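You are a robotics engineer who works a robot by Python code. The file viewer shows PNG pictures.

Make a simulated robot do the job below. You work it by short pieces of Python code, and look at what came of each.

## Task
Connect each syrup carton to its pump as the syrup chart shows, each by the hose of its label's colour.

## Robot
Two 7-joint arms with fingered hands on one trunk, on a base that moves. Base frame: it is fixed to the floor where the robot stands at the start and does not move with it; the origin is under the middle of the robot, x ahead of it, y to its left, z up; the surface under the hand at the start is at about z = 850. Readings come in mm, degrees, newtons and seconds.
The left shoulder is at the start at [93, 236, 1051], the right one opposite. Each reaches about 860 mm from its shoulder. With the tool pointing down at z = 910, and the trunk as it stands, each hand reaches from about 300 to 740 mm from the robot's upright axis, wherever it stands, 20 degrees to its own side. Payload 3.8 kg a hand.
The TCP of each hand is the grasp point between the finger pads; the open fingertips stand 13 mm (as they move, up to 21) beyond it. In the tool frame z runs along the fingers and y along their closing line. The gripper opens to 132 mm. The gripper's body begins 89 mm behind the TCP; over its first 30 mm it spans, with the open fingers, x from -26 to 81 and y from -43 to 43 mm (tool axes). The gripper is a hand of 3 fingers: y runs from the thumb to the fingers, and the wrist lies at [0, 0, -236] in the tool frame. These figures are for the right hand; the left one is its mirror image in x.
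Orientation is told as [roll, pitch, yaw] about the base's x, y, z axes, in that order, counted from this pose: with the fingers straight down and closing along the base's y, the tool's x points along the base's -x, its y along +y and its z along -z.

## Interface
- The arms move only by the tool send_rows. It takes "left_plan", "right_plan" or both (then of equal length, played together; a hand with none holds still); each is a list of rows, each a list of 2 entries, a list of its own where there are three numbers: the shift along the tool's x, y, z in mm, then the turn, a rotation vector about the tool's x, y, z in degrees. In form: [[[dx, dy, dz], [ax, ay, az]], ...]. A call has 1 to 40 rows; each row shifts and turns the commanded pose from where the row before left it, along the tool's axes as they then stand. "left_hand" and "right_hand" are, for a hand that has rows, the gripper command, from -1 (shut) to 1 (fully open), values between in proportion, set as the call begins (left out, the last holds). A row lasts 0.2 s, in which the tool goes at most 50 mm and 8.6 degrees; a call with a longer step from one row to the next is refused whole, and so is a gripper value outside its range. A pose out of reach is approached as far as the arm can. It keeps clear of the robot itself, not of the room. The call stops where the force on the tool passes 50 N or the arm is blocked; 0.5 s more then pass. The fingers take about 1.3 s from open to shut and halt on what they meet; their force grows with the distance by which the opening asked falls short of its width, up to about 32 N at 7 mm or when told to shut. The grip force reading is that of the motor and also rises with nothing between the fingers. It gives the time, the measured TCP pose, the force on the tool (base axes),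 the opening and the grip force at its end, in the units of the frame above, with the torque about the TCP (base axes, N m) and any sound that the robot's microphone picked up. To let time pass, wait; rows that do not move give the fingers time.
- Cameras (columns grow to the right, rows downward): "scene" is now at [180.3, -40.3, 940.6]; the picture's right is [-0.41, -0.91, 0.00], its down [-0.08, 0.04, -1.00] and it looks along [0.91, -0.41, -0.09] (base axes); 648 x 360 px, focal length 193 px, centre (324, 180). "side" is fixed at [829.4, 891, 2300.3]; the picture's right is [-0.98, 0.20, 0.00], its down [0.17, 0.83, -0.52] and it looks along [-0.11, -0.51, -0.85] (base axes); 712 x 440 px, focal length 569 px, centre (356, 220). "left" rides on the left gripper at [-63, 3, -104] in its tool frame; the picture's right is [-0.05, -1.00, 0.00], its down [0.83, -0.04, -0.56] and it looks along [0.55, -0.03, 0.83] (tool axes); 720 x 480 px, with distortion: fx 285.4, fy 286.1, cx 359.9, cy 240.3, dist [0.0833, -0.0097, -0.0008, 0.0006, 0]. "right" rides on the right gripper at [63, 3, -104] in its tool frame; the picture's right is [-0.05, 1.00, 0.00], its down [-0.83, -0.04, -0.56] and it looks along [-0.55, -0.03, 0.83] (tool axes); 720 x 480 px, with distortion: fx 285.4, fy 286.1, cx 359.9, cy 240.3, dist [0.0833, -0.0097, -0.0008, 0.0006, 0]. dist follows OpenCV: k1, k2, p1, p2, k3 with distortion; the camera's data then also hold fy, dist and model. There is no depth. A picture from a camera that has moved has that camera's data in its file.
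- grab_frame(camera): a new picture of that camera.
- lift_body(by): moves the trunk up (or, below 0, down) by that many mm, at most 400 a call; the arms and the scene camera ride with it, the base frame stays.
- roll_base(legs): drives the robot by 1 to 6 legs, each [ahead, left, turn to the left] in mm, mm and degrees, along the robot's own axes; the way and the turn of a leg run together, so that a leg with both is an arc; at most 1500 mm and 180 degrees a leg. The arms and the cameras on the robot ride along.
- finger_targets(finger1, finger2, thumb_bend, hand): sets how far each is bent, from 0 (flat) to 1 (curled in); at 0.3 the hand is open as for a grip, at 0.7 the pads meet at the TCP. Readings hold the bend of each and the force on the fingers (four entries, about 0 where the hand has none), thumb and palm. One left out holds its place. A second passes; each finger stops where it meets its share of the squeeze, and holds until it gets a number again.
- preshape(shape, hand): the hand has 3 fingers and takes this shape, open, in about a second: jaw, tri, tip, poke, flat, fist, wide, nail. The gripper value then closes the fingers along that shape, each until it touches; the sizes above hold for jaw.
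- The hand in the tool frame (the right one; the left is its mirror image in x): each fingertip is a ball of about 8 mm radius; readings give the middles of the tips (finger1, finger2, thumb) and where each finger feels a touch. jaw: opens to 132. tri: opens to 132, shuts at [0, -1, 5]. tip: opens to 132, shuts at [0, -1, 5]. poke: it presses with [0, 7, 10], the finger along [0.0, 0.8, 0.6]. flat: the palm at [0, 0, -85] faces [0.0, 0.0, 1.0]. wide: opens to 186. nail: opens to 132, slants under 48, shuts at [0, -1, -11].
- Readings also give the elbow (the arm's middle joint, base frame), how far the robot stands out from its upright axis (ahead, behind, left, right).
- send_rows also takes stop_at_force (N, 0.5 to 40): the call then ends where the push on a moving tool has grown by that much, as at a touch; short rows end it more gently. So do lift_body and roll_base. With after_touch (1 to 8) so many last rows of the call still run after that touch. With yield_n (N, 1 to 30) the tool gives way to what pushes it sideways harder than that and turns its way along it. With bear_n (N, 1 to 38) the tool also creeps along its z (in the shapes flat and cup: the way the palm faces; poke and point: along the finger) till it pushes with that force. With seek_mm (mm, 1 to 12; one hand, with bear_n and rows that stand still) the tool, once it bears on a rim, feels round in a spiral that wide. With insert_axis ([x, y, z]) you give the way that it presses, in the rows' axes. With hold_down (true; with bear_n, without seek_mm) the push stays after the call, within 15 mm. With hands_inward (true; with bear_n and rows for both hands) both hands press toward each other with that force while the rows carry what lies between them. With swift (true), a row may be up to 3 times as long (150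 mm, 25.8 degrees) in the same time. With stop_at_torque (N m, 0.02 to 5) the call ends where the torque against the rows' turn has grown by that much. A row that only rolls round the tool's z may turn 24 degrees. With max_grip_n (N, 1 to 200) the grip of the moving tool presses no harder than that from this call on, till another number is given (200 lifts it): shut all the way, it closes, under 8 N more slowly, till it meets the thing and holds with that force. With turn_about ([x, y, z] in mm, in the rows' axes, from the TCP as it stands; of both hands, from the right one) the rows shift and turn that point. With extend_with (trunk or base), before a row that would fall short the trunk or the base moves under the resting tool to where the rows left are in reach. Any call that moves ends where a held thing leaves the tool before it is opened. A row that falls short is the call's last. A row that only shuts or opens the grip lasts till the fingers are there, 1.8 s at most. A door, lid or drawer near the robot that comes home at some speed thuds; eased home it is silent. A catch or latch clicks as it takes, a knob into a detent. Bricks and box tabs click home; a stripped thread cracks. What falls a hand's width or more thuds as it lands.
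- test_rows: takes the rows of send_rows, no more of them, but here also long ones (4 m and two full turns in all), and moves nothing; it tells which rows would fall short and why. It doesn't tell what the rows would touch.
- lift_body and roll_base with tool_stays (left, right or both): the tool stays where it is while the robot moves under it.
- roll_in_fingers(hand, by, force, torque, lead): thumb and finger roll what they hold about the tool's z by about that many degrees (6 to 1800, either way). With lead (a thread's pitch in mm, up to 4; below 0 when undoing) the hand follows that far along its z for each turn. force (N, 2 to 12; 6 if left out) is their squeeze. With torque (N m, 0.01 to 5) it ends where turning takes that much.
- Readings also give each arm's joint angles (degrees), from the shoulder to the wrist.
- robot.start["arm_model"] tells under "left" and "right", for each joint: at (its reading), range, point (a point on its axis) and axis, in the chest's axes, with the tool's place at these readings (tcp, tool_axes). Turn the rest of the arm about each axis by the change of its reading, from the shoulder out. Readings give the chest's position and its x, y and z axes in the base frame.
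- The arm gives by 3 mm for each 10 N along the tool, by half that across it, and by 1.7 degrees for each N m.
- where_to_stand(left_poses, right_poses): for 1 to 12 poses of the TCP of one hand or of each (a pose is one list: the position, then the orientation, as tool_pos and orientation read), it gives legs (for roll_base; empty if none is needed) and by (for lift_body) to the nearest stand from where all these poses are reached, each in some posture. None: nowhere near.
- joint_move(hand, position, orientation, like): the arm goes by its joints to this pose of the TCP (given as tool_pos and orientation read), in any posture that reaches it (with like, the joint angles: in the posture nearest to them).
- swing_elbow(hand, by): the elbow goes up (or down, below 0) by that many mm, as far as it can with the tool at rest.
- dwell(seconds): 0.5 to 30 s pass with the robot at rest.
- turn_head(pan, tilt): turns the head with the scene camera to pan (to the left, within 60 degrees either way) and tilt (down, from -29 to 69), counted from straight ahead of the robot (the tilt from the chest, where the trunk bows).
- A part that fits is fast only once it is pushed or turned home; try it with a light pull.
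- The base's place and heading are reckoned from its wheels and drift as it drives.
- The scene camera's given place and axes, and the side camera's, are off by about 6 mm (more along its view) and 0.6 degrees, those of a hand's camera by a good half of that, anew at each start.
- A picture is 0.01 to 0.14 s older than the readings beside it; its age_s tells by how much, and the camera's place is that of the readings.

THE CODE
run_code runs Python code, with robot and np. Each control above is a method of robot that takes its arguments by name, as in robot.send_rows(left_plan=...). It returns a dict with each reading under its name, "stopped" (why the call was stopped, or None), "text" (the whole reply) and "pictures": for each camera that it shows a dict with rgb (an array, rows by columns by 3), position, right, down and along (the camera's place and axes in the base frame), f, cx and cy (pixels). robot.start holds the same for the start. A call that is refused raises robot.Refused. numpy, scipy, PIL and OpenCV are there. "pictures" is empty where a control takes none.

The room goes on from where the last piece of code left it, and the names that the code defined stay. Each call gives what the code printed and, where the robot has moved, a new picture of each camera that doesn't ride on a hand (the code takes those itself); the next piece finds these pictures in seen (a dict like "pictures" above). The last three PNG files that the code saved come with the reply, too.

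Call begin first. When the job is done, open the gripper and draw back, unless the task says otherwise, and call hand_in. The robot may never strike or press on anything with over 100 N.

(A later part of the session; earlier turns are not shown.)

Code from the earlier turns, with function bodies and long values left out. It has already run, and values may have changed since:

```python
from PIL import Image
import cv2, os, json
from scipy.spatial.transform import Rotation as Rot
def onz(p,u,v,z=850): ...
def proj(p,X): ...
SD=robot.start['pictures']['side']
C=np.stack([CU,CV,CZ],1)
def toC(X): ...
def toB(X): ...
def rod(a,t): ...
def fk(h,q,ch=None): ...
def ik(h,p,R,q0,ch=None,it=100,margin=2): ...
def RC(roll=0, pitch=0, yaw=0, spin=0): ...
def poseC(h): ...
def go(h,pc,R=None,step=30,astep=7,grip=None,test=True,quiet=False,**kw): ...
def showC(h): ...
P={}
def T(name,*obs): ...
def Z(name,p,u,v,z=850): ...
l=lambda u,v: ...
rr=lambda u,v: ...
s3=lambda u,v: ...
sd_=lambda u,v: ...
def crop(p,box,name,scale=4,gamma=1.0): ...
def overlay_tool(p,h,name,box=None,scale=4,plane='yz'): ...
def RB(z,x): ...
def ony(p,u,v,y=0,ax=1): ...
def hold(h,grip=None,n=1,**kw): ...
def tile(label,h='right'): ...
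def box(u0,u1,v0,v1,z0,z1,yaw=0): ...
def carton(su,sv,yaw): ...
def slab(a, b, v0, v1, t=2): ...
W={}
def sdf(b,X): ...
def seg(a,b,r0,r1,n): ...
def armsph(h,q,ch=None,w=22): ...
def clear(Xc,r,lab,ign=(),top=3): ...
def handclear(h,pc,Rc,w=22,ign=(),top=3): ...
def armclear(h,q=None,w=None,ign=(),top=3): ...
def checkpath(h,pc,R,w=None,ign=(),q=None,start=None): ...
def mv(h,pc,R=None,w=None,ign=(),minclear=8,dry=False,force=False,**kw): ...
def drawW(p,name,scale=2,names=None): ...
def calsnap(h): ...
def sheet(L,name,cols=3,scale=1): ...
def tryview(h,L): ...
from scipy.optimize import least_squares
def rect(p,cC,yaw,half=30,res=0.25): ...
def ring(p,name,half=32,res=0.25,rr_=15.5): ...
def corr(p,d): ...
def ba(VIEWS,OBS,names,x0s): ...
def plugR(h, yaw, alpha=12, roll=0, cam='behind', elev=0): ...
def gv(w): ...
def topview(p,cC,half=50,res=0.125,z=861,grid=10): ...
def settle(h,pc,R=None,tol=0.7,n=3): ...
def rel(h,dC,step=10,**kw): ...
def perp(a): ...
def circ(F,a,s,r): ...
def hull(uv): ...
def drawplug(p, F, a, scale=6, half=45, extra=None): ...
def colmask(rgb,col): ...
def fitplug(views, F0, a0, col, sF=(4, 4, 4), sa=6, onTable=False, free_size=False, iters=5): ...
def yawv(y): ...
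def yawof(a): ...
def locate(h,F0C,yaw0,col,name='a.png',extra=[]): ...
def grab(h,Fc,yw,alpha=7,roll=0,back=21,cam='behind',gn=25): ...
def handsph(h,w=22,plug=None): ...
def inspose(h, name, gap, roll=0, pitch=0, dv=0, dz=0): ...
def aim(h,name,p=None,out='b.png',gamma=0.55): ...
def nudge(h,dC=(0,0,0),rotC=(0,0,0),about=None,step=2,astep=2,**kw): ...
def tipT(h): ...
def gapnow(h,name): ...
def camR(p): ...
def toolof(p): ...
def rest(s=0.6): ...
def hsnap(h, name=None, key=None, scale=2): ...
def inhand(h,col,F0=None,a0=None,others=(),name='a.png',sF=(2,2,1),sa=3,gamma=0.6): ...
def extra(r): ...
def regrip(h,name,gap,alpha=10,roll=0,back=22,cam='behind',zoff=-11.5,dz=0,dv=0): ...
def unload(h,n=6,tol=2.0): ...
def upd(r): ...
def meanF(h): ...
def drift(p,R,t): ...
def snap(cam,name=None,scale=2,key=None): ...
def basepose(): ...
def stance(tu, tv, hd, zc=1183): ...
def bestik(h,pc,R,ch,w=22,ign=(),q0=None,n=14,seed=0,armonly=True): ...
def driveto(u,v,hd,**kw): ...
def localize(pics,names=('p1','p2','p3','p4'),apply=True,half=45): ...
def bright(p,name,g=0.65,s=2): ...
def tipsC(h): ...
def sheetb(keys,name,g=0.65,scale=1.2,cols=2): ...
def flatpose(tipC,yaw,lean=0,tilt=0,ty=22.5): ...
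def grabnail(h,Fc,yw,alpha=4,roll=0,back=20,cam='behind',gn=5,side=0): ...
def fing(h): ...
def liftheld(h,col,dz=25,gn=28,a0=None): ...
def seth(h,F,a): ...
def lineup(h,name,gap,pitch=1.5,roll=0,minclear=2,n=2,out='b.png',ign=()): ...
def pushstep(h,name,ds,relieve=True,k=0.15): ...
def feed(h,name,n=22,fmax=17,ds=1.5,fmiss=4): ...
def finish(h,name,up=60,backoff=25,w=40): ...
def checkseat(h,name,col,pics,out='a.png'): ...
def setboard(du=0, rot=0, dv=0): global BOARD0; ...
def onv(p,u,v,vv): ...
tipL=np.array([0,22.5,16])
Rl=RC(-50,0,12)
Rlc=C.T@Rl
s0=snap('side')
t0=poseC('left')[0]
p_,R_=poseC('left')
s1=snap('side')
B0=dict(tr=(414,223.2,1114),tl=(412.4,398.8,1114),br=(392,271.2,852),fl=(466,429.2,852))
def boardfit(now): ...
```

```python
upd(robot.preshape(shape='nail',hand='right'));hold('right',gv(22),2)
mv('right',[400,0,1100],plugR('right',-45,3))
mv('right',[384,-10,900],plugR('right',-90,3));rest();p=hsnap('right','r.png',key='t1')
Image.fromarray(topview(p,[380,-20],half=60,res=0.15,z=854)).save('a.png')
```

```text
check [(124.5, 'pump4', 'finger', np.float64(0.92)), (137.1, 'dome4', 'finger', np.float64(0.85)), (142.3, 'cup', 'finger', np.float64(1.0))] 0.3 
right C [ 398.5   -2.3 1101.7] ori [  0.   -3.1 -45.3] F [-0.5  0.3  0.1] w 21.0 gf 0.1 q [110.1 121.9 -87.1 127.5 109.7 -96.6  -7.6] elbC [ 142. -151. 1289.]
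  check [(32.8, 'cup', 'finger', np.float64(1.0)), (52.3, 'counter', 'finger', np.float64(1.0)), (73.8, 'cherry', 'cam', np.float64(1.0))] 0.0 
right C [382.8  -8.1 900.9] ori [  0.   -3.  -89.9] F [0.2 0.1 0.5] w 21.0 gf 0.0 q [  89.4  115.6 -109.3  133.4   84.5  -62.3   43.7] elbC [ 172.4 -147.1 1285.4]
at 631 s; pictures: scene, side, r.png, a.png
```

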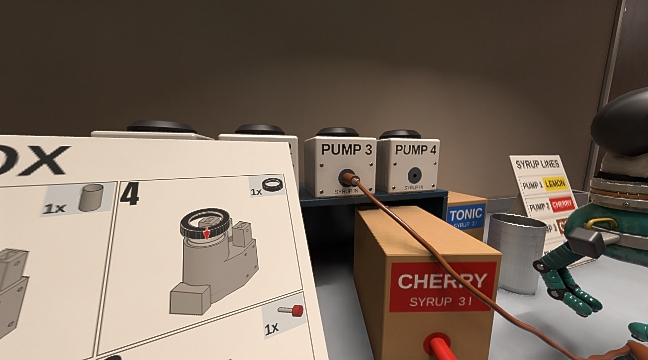

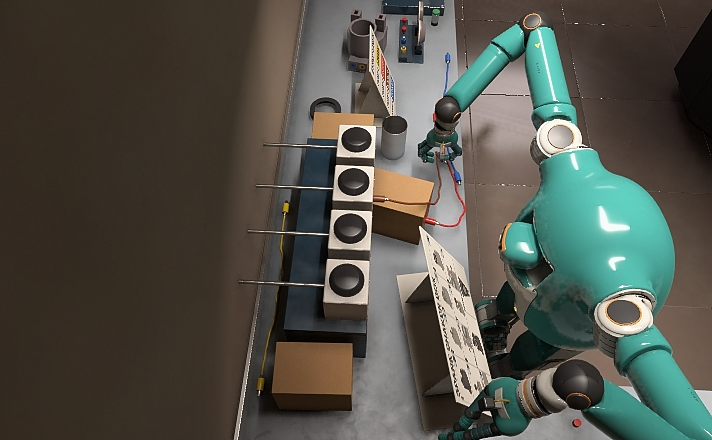

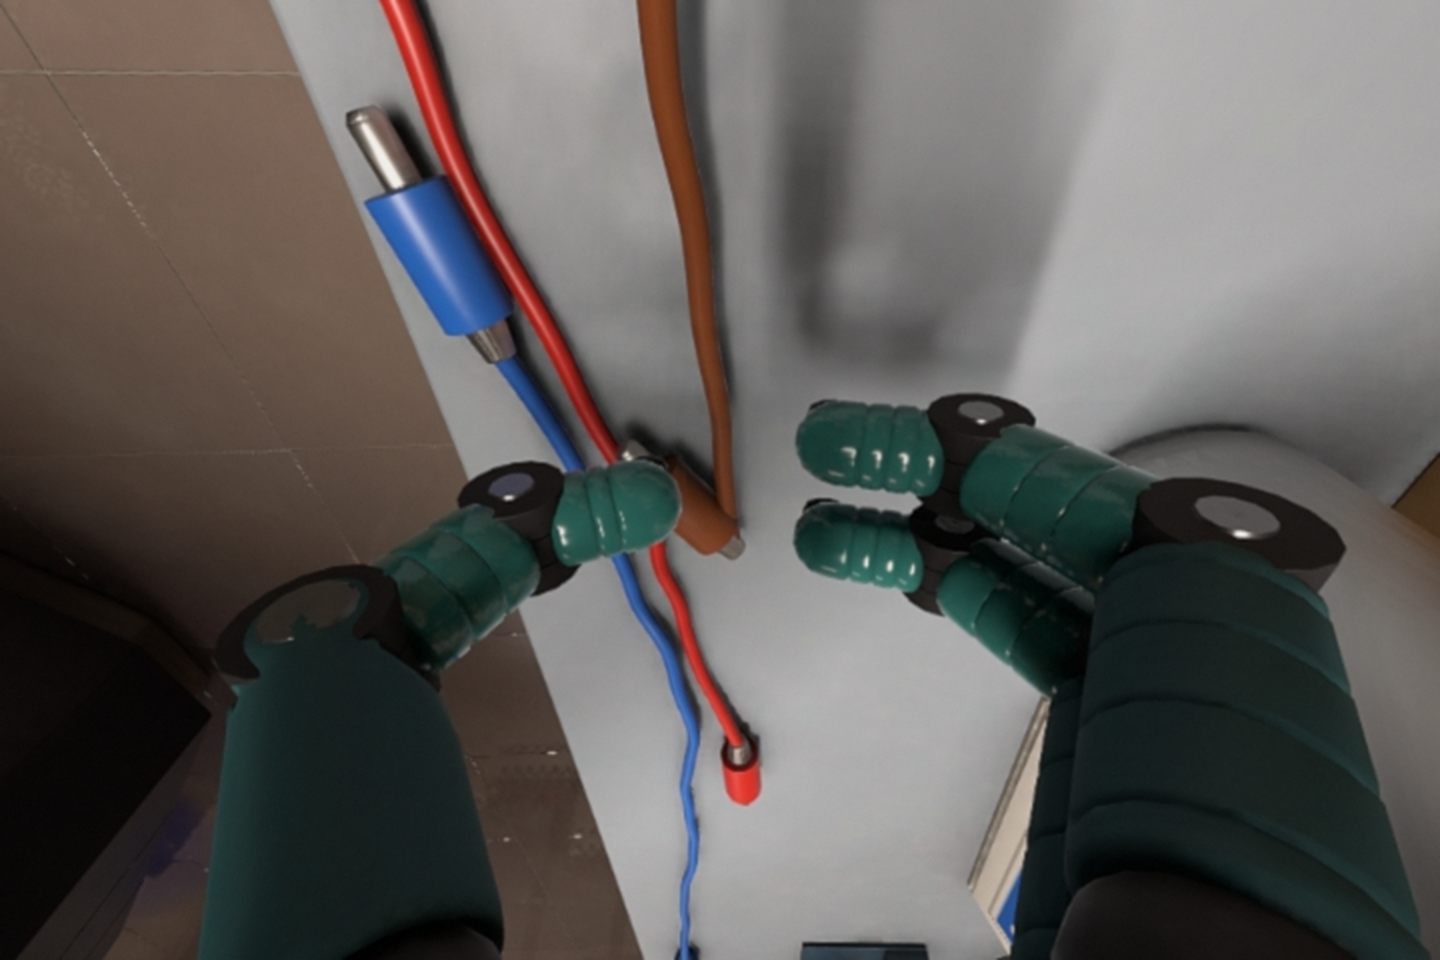

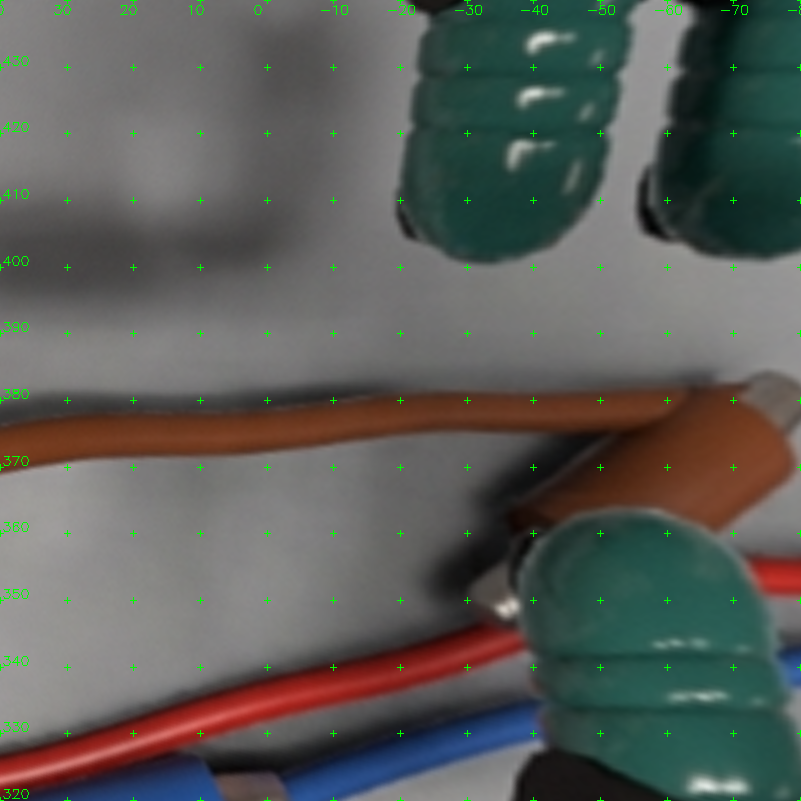

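```python
import inspect
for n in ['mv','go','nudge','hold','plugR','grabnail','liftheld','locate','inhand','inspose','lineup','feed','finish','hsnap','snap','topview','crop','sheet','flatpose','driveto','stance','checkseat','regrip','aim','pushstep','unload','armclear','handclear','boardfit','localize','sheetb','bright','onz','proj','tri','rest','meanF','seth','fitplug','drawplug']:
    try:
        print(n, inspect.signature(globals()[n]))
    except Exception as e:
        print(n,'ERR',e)
showC('right'); showC('left')
p=hsnap('right','r0.png','r0')
s=snap('scene','s0.png','s0')
print(W.keys())
```

```text
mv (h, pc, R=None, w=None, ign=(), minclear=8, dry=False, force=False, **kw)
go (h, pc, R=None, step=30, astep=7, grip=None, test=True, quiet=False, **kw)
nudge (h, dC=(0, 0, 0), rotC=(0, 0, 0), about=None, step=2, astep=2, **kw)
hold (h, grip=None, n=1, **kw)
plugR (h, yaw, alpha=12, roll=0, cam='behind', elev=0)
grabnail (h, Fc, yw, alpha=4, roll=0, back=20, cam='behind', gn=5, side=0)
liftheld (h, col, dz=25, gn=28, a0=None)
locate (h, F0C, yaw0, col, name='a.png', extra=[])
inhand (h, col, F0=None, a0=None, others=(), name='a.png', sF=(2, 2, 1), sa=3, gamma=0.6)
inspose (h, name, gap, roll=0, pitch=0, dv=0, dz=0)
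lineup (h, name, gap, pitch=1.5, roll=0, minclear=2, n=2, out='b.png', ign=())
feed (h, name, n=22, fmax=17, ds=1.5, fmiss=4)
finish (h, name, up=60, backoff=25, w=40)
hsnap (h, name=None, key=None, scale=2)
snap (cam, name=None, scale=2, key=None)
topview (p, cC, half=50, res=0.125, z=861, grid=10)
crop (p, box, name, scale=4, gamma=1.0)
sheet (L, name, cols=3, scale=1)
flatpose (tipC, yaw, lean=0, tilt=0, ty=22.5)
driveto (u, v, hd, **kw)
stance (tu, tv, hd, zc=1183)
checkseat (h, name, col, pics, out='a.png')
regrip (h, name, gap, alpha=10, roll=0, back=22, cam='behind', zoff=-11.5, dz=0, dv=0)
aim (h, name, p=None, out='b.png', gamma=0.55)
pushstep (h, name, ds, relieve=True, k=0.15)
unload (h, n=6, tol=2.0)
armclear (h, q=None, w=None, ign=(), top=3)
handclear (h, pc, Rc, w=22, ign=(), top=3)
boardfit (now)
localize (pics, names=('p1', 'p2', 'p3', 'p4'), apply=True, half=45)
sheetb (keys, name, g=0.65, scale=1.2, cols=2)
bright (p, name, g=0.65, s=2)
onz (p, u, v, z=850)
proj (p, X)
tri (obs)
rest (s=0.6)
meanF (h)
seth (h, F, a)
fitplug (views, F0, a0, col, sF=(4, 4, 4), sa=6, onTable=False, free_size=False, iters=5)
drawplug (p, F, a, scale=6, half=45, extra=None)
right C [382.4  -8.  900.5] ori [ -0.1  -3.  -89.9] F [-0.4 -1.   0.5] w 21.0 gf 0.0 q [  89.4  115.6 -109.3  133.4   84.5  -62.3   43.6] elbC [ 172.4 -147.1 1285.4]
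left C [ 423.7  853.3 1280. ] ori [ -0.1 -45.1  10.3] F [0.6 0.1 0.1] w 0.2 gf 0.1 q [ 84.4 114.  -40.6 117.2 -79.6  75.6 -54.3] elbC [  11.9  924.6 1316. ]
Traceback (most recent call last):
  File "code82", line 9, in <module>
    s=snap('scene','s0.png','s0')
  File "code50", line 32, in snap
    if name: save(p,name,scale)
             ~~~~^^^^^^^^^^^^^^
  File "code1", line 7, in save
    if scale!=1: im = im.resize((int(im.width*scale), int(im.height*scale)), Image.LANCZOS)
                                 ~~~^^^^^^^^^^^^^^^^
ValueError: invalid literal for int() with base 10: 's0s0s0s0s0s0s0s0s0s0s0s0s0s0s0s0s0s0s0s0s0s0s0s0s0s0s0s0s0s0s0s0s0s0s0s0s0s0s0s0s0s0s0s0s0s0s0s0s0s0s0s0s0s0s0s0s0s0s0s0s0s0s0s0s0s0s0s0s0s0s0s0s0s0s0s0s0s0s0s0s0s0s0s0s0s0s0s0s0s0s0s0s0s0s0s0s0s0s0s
at 631 s; pictures: r0.png
```

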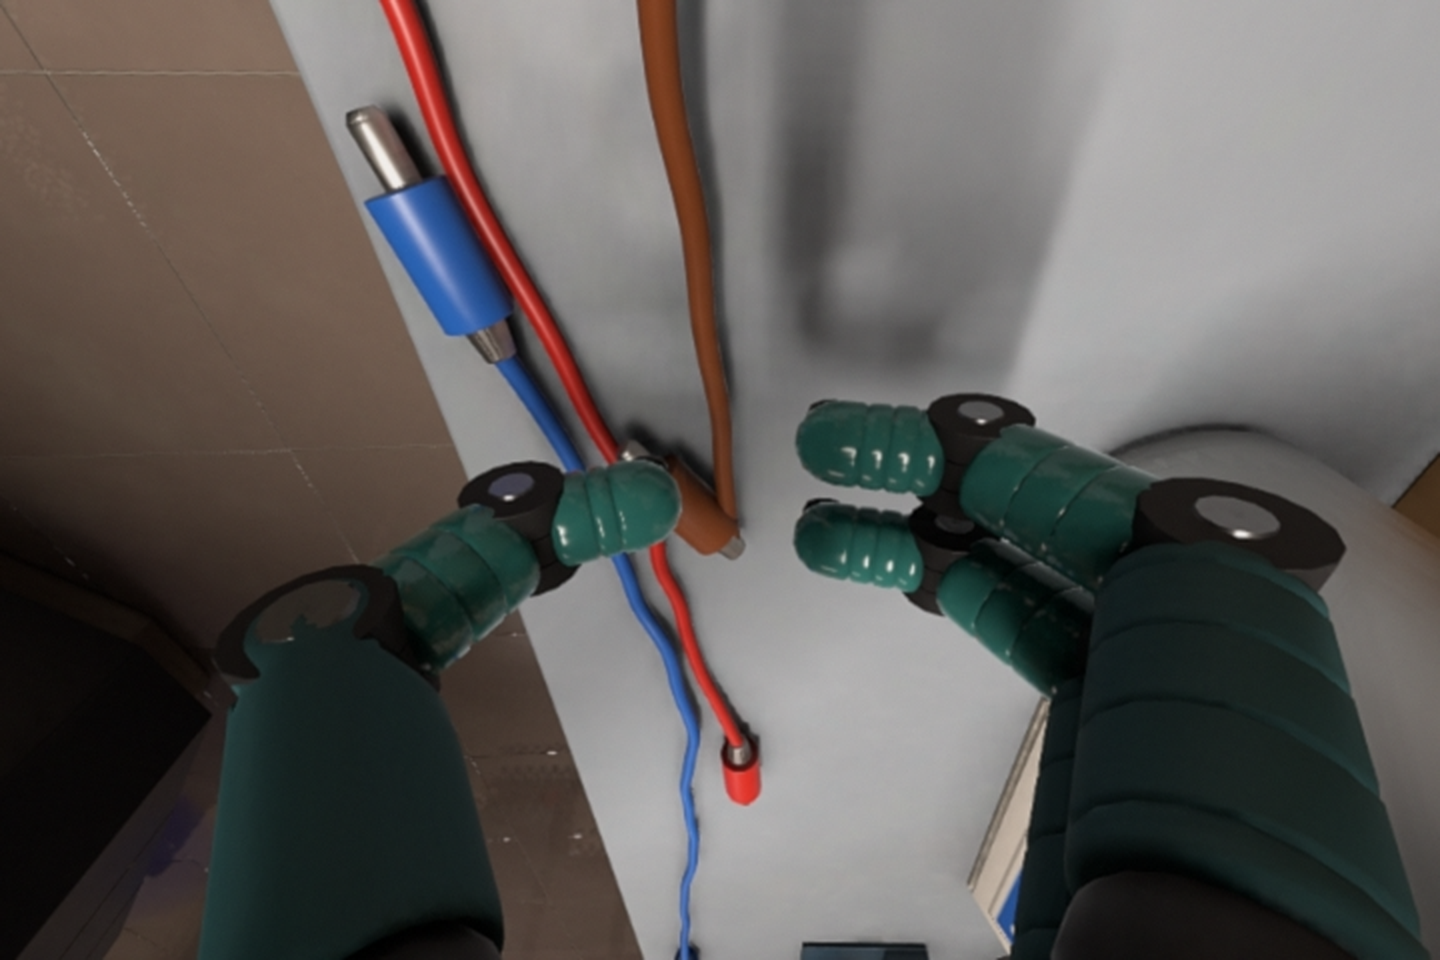

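```python
s=snap('scene','s0.png',2,'s0')
d=snap('side','d0.png',2,'d0')
print(W.keys())
print(basepose())
print(tipsC('right'))
import dis
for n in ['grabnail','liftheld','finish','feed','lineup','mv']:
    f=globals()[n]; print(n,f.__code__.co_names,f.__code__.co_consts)
```

```text
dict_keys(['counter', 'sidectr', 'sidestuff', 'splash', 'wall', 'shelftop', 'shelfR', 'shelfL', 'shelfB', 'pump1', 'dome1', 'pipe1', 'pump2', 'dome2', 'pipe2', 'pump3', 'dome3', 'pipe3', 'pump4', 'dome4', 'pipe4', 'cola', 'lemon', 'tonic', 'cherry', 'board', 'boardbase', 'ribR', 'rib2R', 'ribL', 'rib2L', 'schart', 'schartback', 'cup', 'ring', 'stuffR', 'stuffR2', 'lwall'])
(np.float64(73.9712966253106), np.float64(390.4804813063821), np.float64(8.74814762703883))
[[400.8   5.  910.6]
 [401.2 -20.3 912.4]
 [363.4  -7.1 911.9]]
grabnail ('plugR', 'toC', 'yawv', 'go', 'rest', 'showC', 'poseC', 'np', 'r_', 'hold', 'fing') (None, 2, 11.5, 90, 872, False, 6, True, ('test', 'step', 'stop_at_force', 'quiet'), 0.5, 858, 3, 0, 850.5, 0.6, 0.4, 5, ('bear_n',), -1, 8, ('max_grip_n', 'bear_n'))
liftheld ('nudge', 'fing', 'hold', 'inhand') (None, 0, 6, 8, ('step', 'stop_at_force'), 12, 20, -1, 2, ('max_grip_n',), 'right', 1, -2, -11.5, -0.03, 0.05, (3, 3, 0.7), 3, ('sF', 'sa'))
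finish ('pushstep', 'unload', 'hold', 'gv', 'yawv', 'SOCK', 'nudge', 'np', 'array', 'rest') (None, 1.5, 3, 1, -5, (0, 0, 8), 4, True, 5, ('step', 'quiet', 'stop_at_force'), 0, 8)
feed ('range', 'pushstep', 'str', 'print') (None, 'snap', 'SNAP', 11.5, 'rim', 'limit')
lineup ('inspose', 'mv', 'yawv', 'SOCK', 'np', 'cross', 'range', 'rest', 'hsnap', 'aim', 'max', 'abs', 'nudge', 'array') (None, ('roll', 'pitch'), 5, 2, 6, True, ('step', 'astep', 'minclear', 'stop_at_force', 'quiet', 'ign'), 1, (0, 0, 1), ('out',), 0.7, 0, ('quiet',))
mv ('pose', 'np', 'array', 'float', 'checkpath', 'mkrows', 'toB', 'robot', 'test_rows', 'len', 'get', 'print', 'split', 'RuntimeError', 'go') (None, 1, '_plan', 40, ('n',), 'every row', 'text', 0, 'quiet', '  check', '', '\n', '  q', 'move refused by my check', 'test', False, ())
at 631 s; pictures: s0.png, d0.png
```

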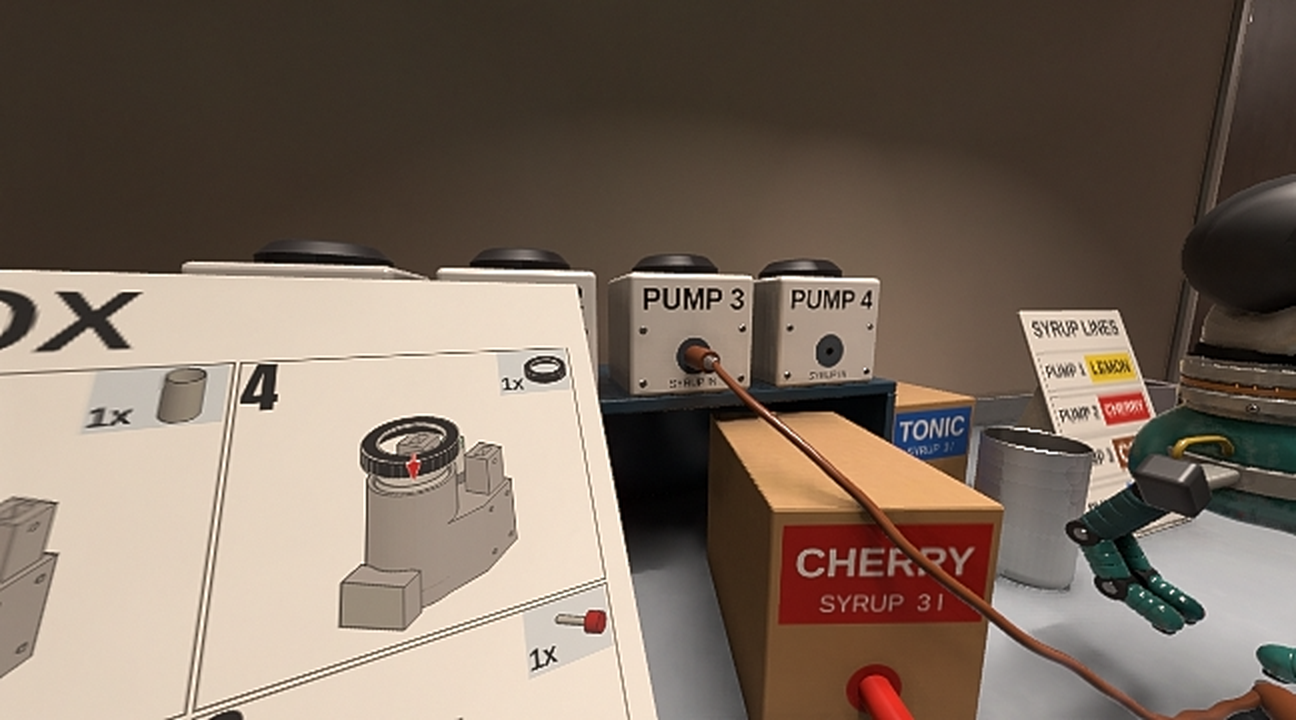

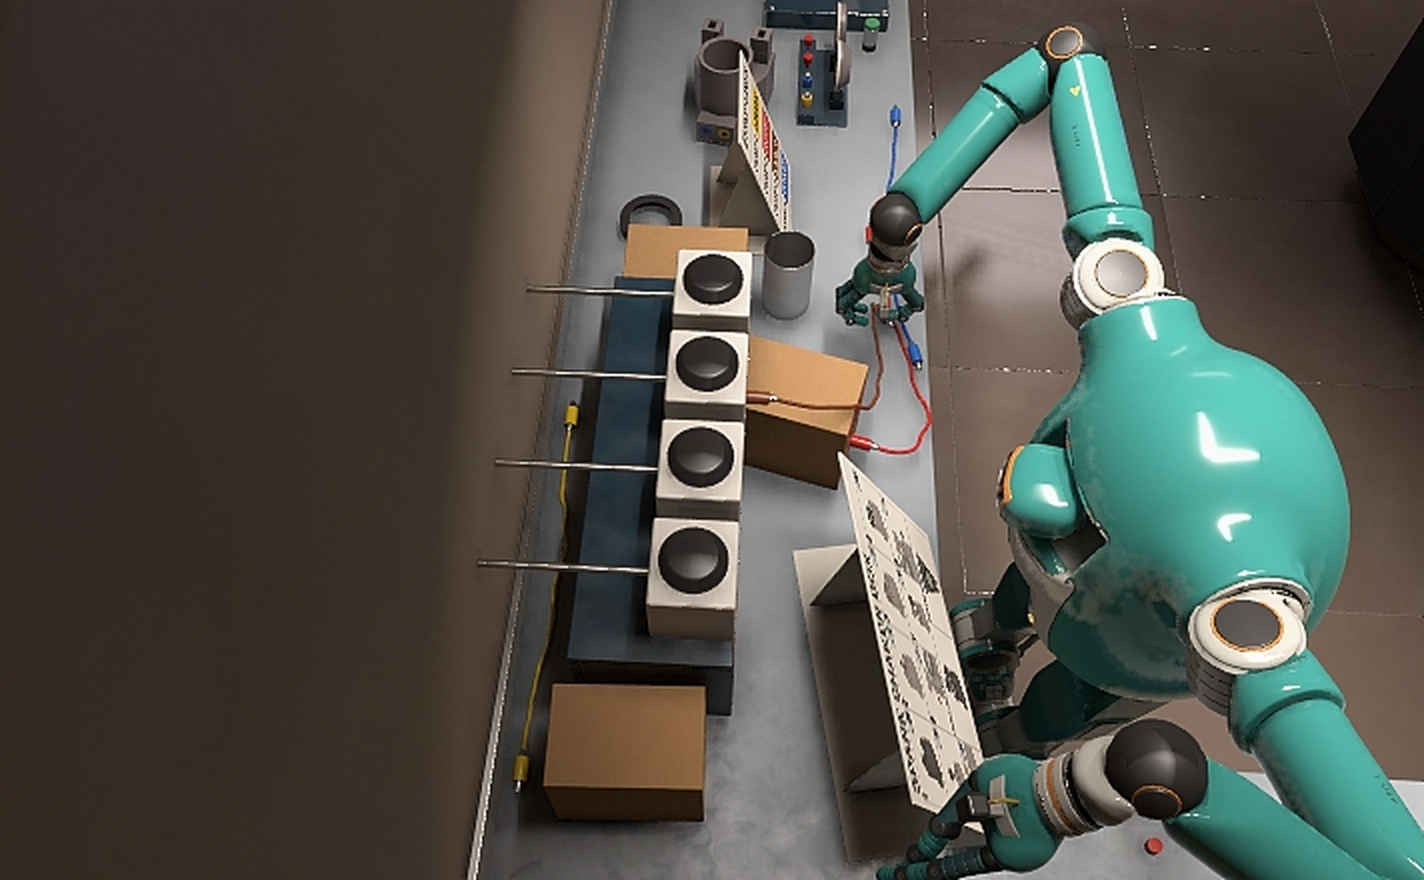

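```python
r=robot.turn_head(pan=-55,tilt=22); upd(r)
s=snap('scene',None,2,'s0')
for X in [(376,-10,853),(378,-68,858),(358,-42,858)]:
    print(X,proj(s,toB(np.array(X,float))))
crop(s,(280,130,480,290),'a.png',scale=6,gamma=0.8)
```

```text
(376, -10, 853) [[412.2 224.5]]
(378, -68, 858) [[423.7 211.5]]
(358, -42, 858) [[428.6 220. ]]
at 632 s; pictures: scene, side, a.png
```

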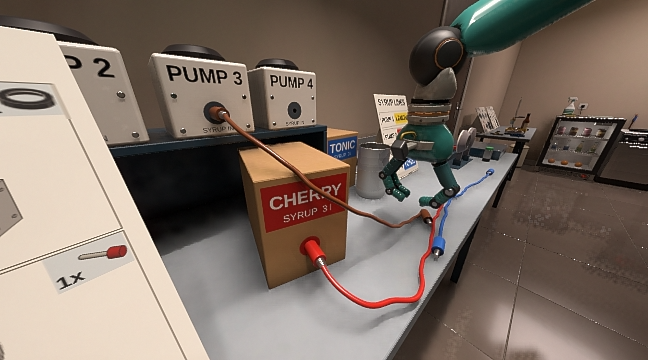

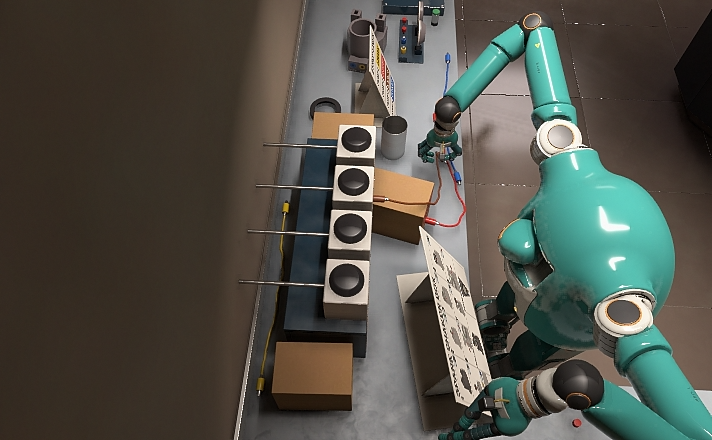

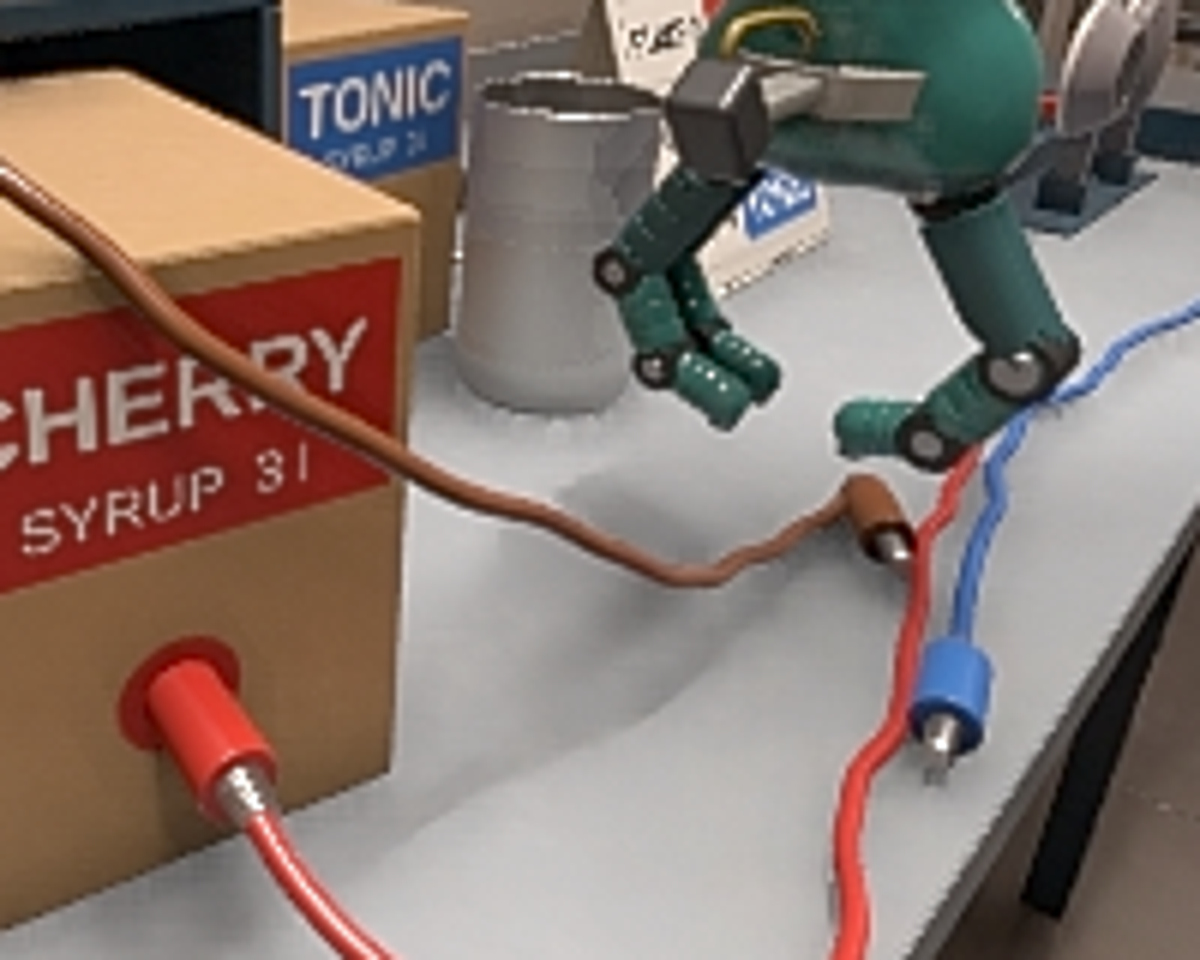

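```python
p=hsnap('right',None,'r0'); s=P['s0']
hp=[(660,30),(672,120),(690,210),(703,300),(716,390),(723,470),(728,515)]
sp=np.array([(300,380),(420,470),(540,515),(620,560),(690,578),(730,565),(780,540),(835,505)],float)/6+[280,130]
def polyd(q,pl):
    best=1e9
    for a,b in zip(pl[:-1],pl[1:]):
        t=np.clip(np.dot(q-a,b-a)/np.dot(b-a,b-a),0,1); best=min(best,np.linalg.norm(q-a-t*(b-a)))
    return best
for (x,y) in hp:
    res=[]
    for z in np.arange(850,900,0.5):
        X=np.array(onz(p,x/2,y/2,z)).ravel()
        res.append((polyd(proj(s,X)[0],sp),z,toC(X)))
    b=min(res,key=lambda t:t[0]); print((x,y),round(b[0],2),b[2])
```

```text
(660, 30) 0.1 [373.4  62.7 886.5]
(672, 120) 0.03 [373.8  51.4 883. ]
(690, 210) 0.0 [375.4  36.5 877.5]
(703, 300) 0.08 [376.6  17.3 872.5]
(716, 390) 0.03 [378.1  -8.6 866. ]
(723, 470) 0.01 [378.6 -37.6 861.5]
(728, 515) 2.28 [379.3 -59.9 856. ]
at 632 s; pictures: none, as the robot has not moved
```

```python
R=plugR('right',-90,3)
go('right',[378.5,-6,880],R,test=False,step=8,stop_at_force=5,quiet=True)
go('right',[378.5,-6,852.5],R,test=False,step=5,stop_at_force=3,quiet=True)
rest(0.5); showC('right'); print(tipsC('right'))
hsnap('right','a.png','r1')
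s=snap('scene',None,2,'s1'); crop(s,(330,160,480,270),'b.png',scale=7,gamma=0.8)
```

```text
right C [375.9  -6.6 851. ] ori [ -0.1  -3.  -89.9] F [-0.7  0.4  0.1] w 21.0 gf 0.0 q [  83.1  109.8 -113.2  131.9   76.4  -53.8   49.7] elbC [ 201.4 -145.7 1275.5]
[[394.3   6.4 861.1]
 [394.6 -18.9 862.9]
 [356.9  -5.7 862.4]]
at 636 s; pictures: scene, side, a.png, b.png
```

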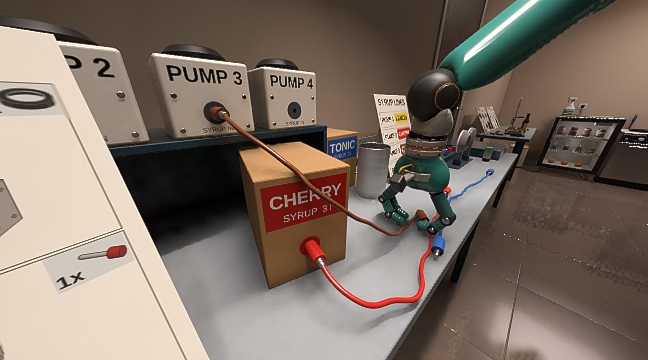

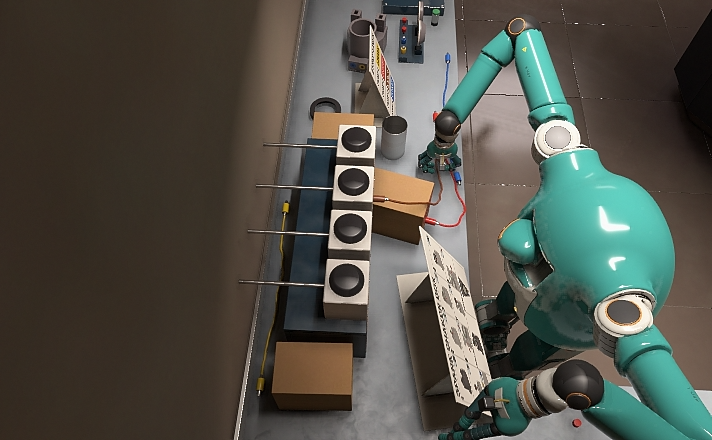

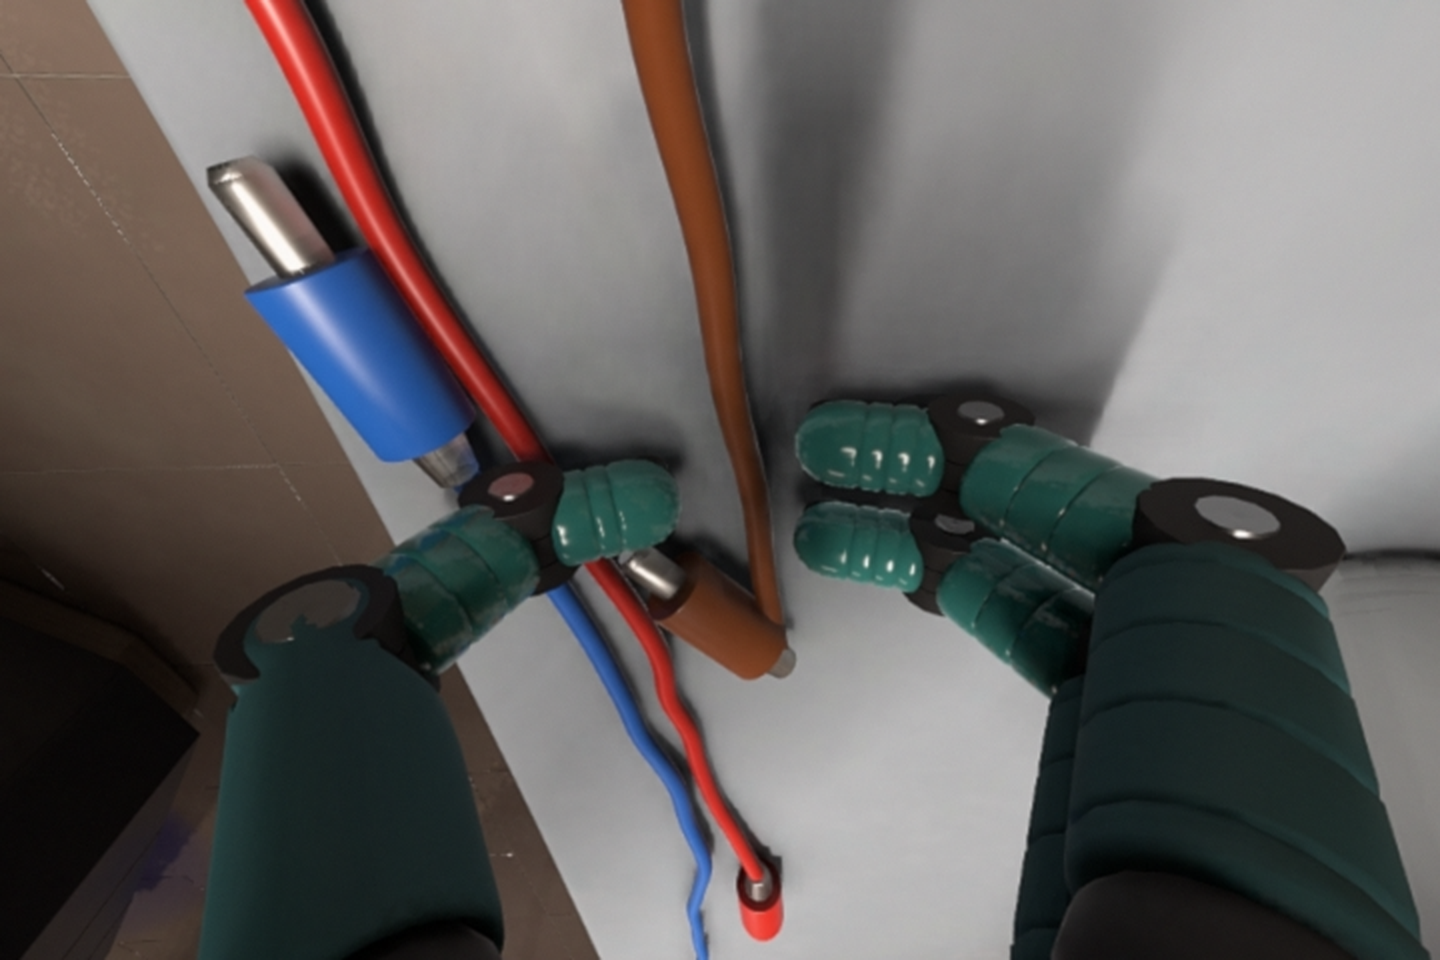

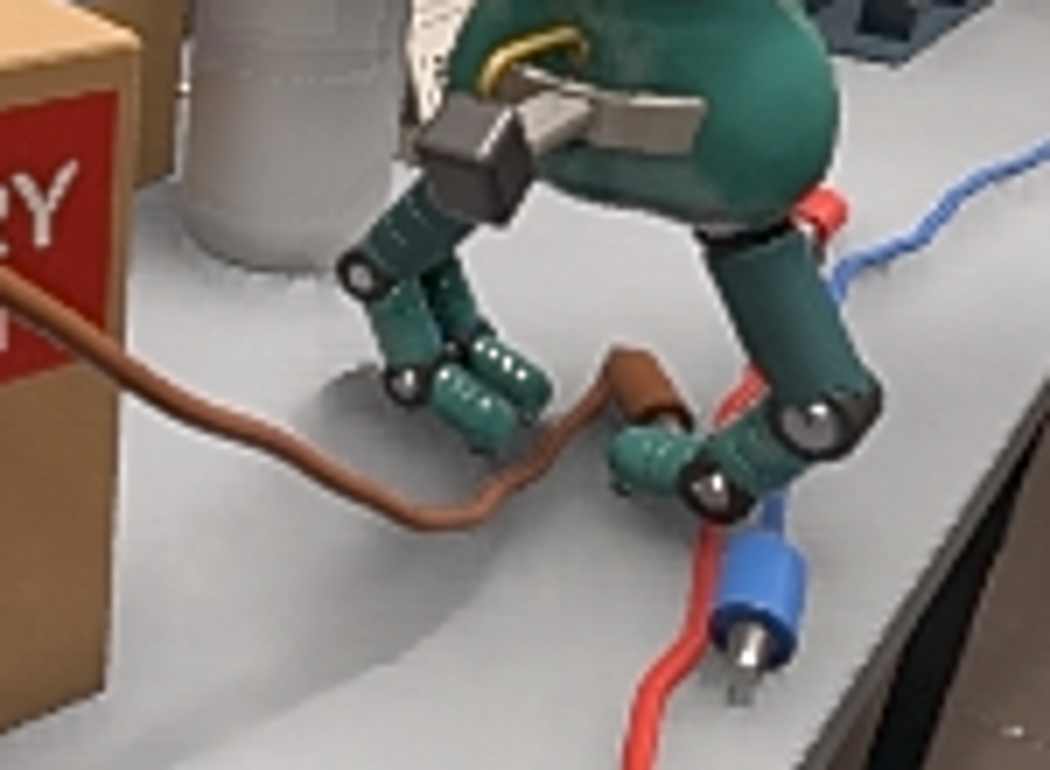

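```python
nudge('right',(2.5,0,0),quiet=True)
r=hold('right',None,4,bear_n=2); showC('right'); print(tipsC('right'))
r=hold('right',-1,7,max_grip_n=6,bear_n=2); showC('right'); fing('right')
nudge('right',(0,0,20),step=5,quiet=True,stop_at_force=6)
rest(0.4); showC('right')
hsnap('right','a.png','r1')
s=snap('scene',None,2,'s1'); crop(s,(330,160,480,270),'b.png',scale=7,gamma=0.8)
```

```text
right C [377.5  -6.6 848.7] ori [ -0.1  -3.  -89.9] F [ 0.3 -0.  -0.1] w 21.0 gf 0.2 q [  82.9  109.1 -113.2  131.4   76.3  -53.5   49.9] elbC [ 205.9 -143.3 1276.7]
[[395.9   6.4 858.8]
 [396.3 -18.9 860.6]
 [358.6  -5.7 860.1]]
right C [377.5  -5.9 848.3] ori [  0.   -3.  -89.9] F [-0.2 -0.3  2.6] w 0.1 gf 6.4 q [  82.7  109.  -113.2  131.3   76.1  -53.3   50. ] elbC [ 209.3 -147.3 1278.4]
  tips [[12.3, 5.1, -10.3], [-11.6, 5.8, -10.0], [0.2, -11.7, -11.1]] ff [1.2, 0.1, 0.0, 0.1, 1.1, 0.0] touch [[11.7, 4.9, -3.8], None, [4.8, -5.7, -1.7]] w 0.1 gf 6.4 M [0.01, -0.03, 0.04]
Traceback (most recent call last):
  File "code87", line 5, in <module>
    rest(0.4); showC('right')
    ~~~~^^^^^
  File "code37", line 12, in rest
    def rest(s=0.6): upd(robot.dwell(seconds=s))
                         ~~~~~~~~~~~^^^^^^^^^^^
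Refused: 0.4 is not a number from 0.5 to 30
at 642 s; pictures: scene, side
```

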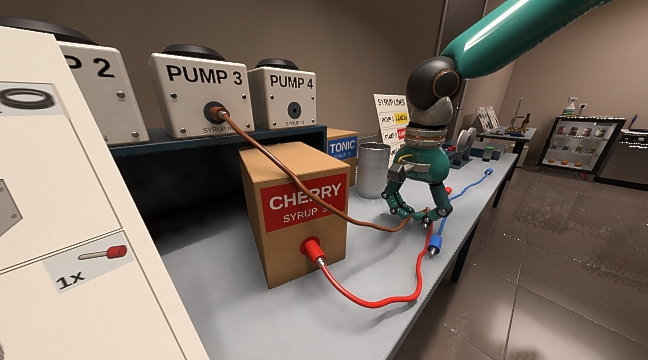

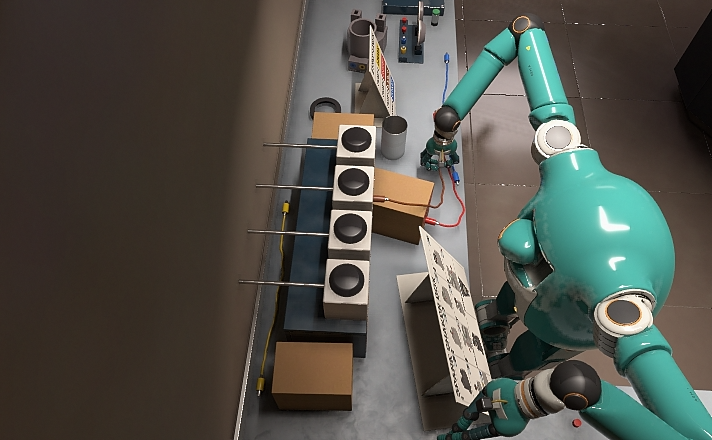

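```python
rest(0.5); showC('right'); fing('right')
hsnap('right','a.png','r1')
s=snap('scene',None,2,'s1'); crop(s,(330,160,480,270),'b.png',scale=7,gamma=0.8)
```

```text
right C [379.2  -5.9 865.7] ori [ -0.1  -3.  -89.9] F [ 0.  -1.3  0.2] w 0.1 gf 5.7 q [  84.2  111.4 -111.1  132.3   79.2  -56.3   47.7] elbC [ 193.7 -147.6 1280.5]
  tips [[12.3, 5.1, -10.3], [-11.6, 5.8, -10.0], [0.2, -11.7, -11.1]] ff [0.0, 0.0, 0.0, 0.1, 0.0, 0.0] touch [[11.7, 4.9, -3.8], None, [4.8, -5.7, -1.7]] w 0.1 gf 5.7 M [-0.02, 0.03, 0.02]
at 643 s; pictures: scene, side, a.png, b.png
```

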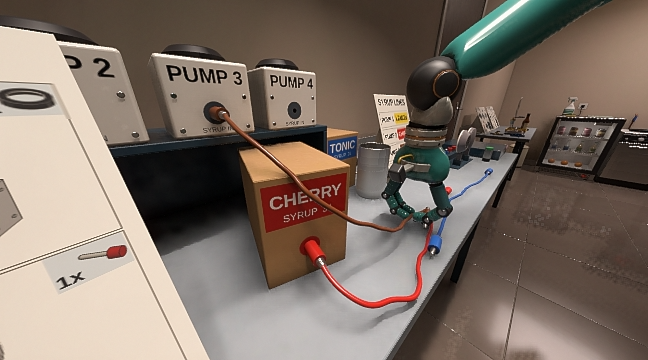

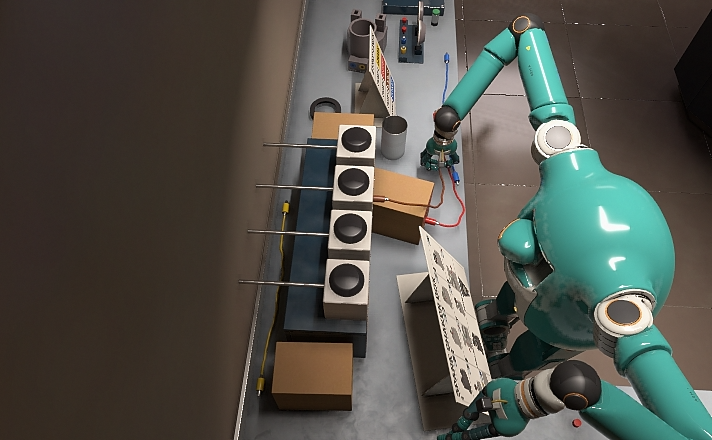

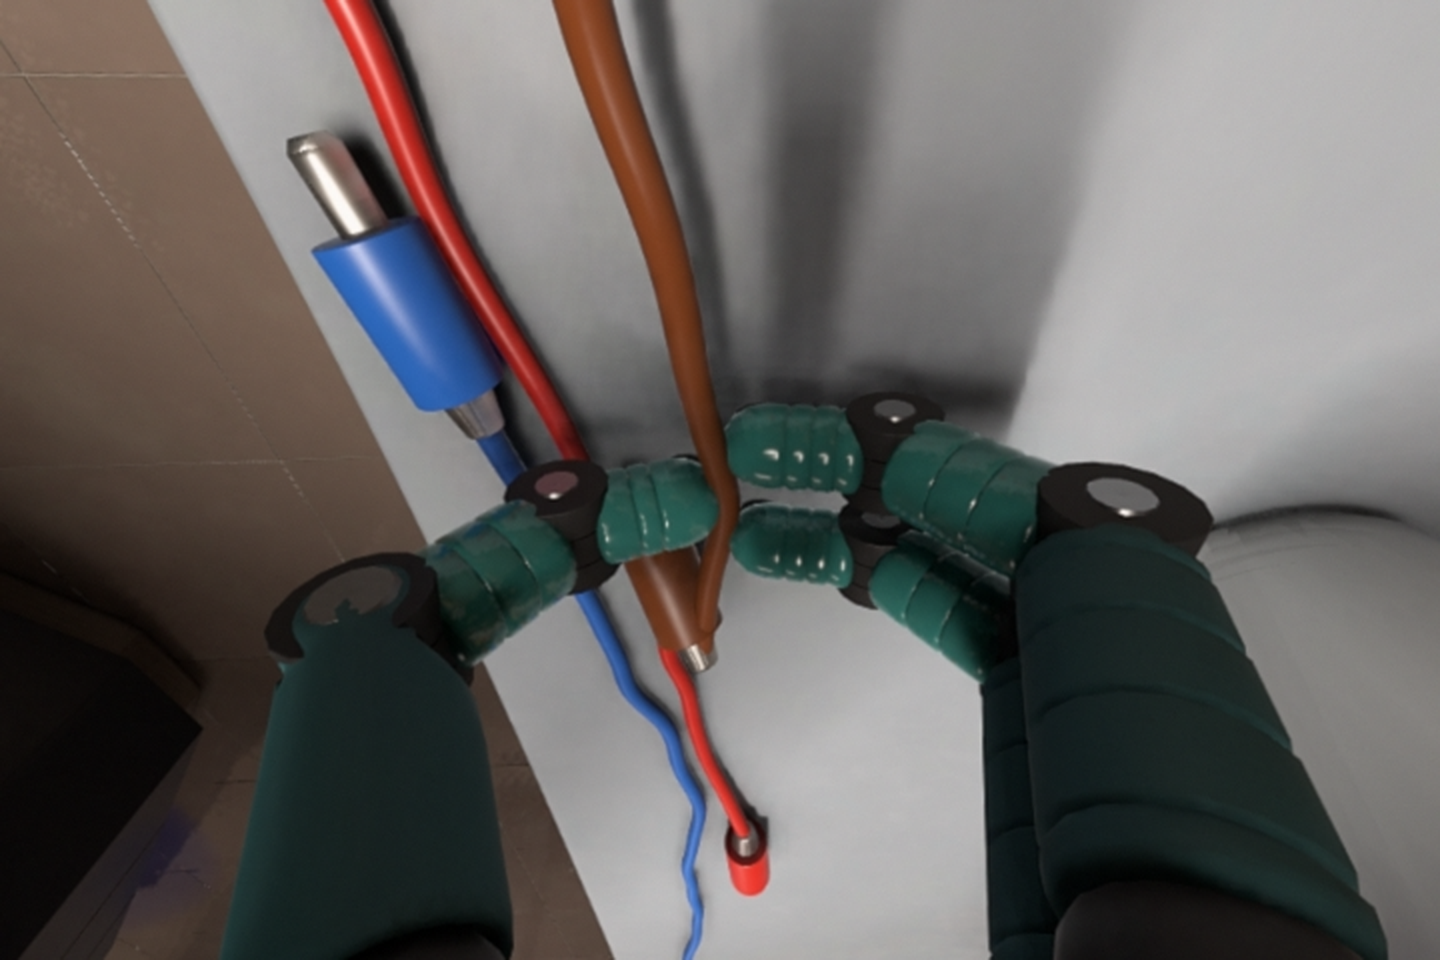

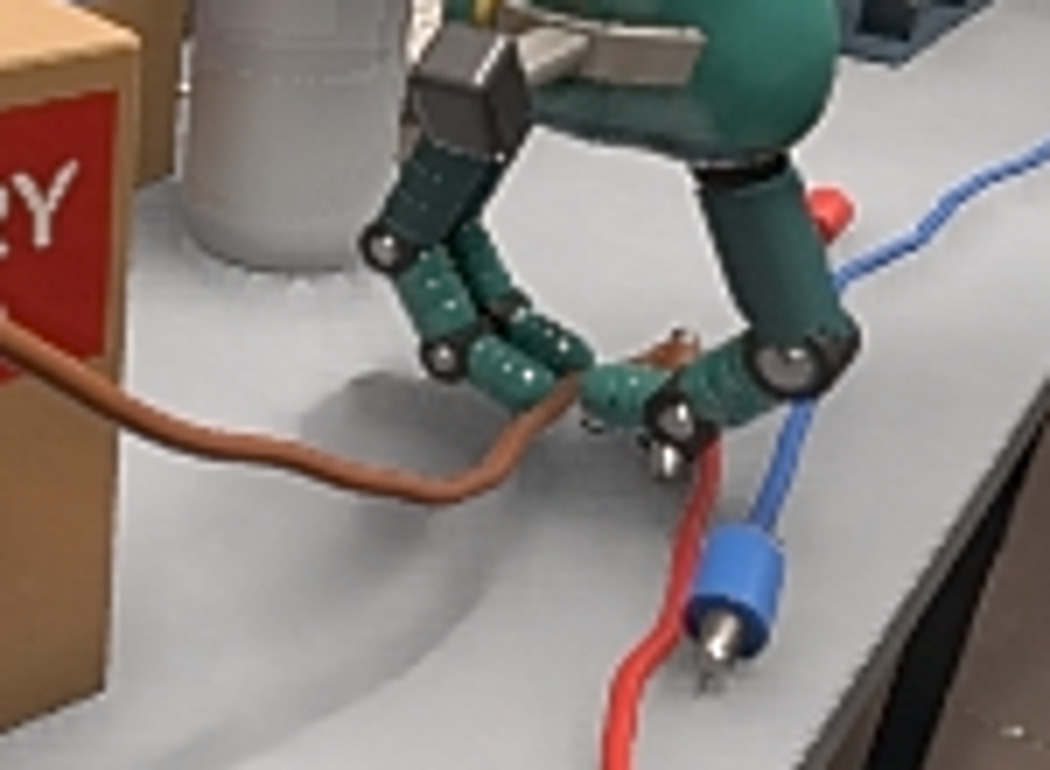

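```python
hold('right',-1,1,max_grip_n=10)
go('right',[385,-3,900],R,test=False,step=6,stop_at_force=6,quiet=True)
go('right',[410,5,945],R,test=False,step=8,stop_at_force=6,quiet=True)
rest(0.8); showC('right'); fing('right')
hsnap('right','a.png','r1')
s=snap('scene',None,2,'s1'); crop(s,(330,140,480,250),'b.png',scale=7,gamma=0.8)
```

```text
right C [408.7   6.4 945.7] ori [ -0.1  -3.  -90.4] F [0.1 0.1 0. ] w 0.1 gf 9.7 q [  91.5  114.1 -100.3  131.3   92.4  -70.4   43.2] elbC [ 184.6 -148.  1291.1]
  tips [[12.4, 5.0, -11.2], [-11.6, 5.8, -10.0], [-0.3, -11.2, -11.8]] ff [0.1, 0.0, 0.1, 0.1, 0.0, 0.1] touch [[11.7, 4.9, -3.8], None, [4.8, -5.7, -1.7]] w 0.1 gf 9.7 M [0.01, 0.01, 0.03]
at 650 s; pictures: scene, side, a.png, b.png
```

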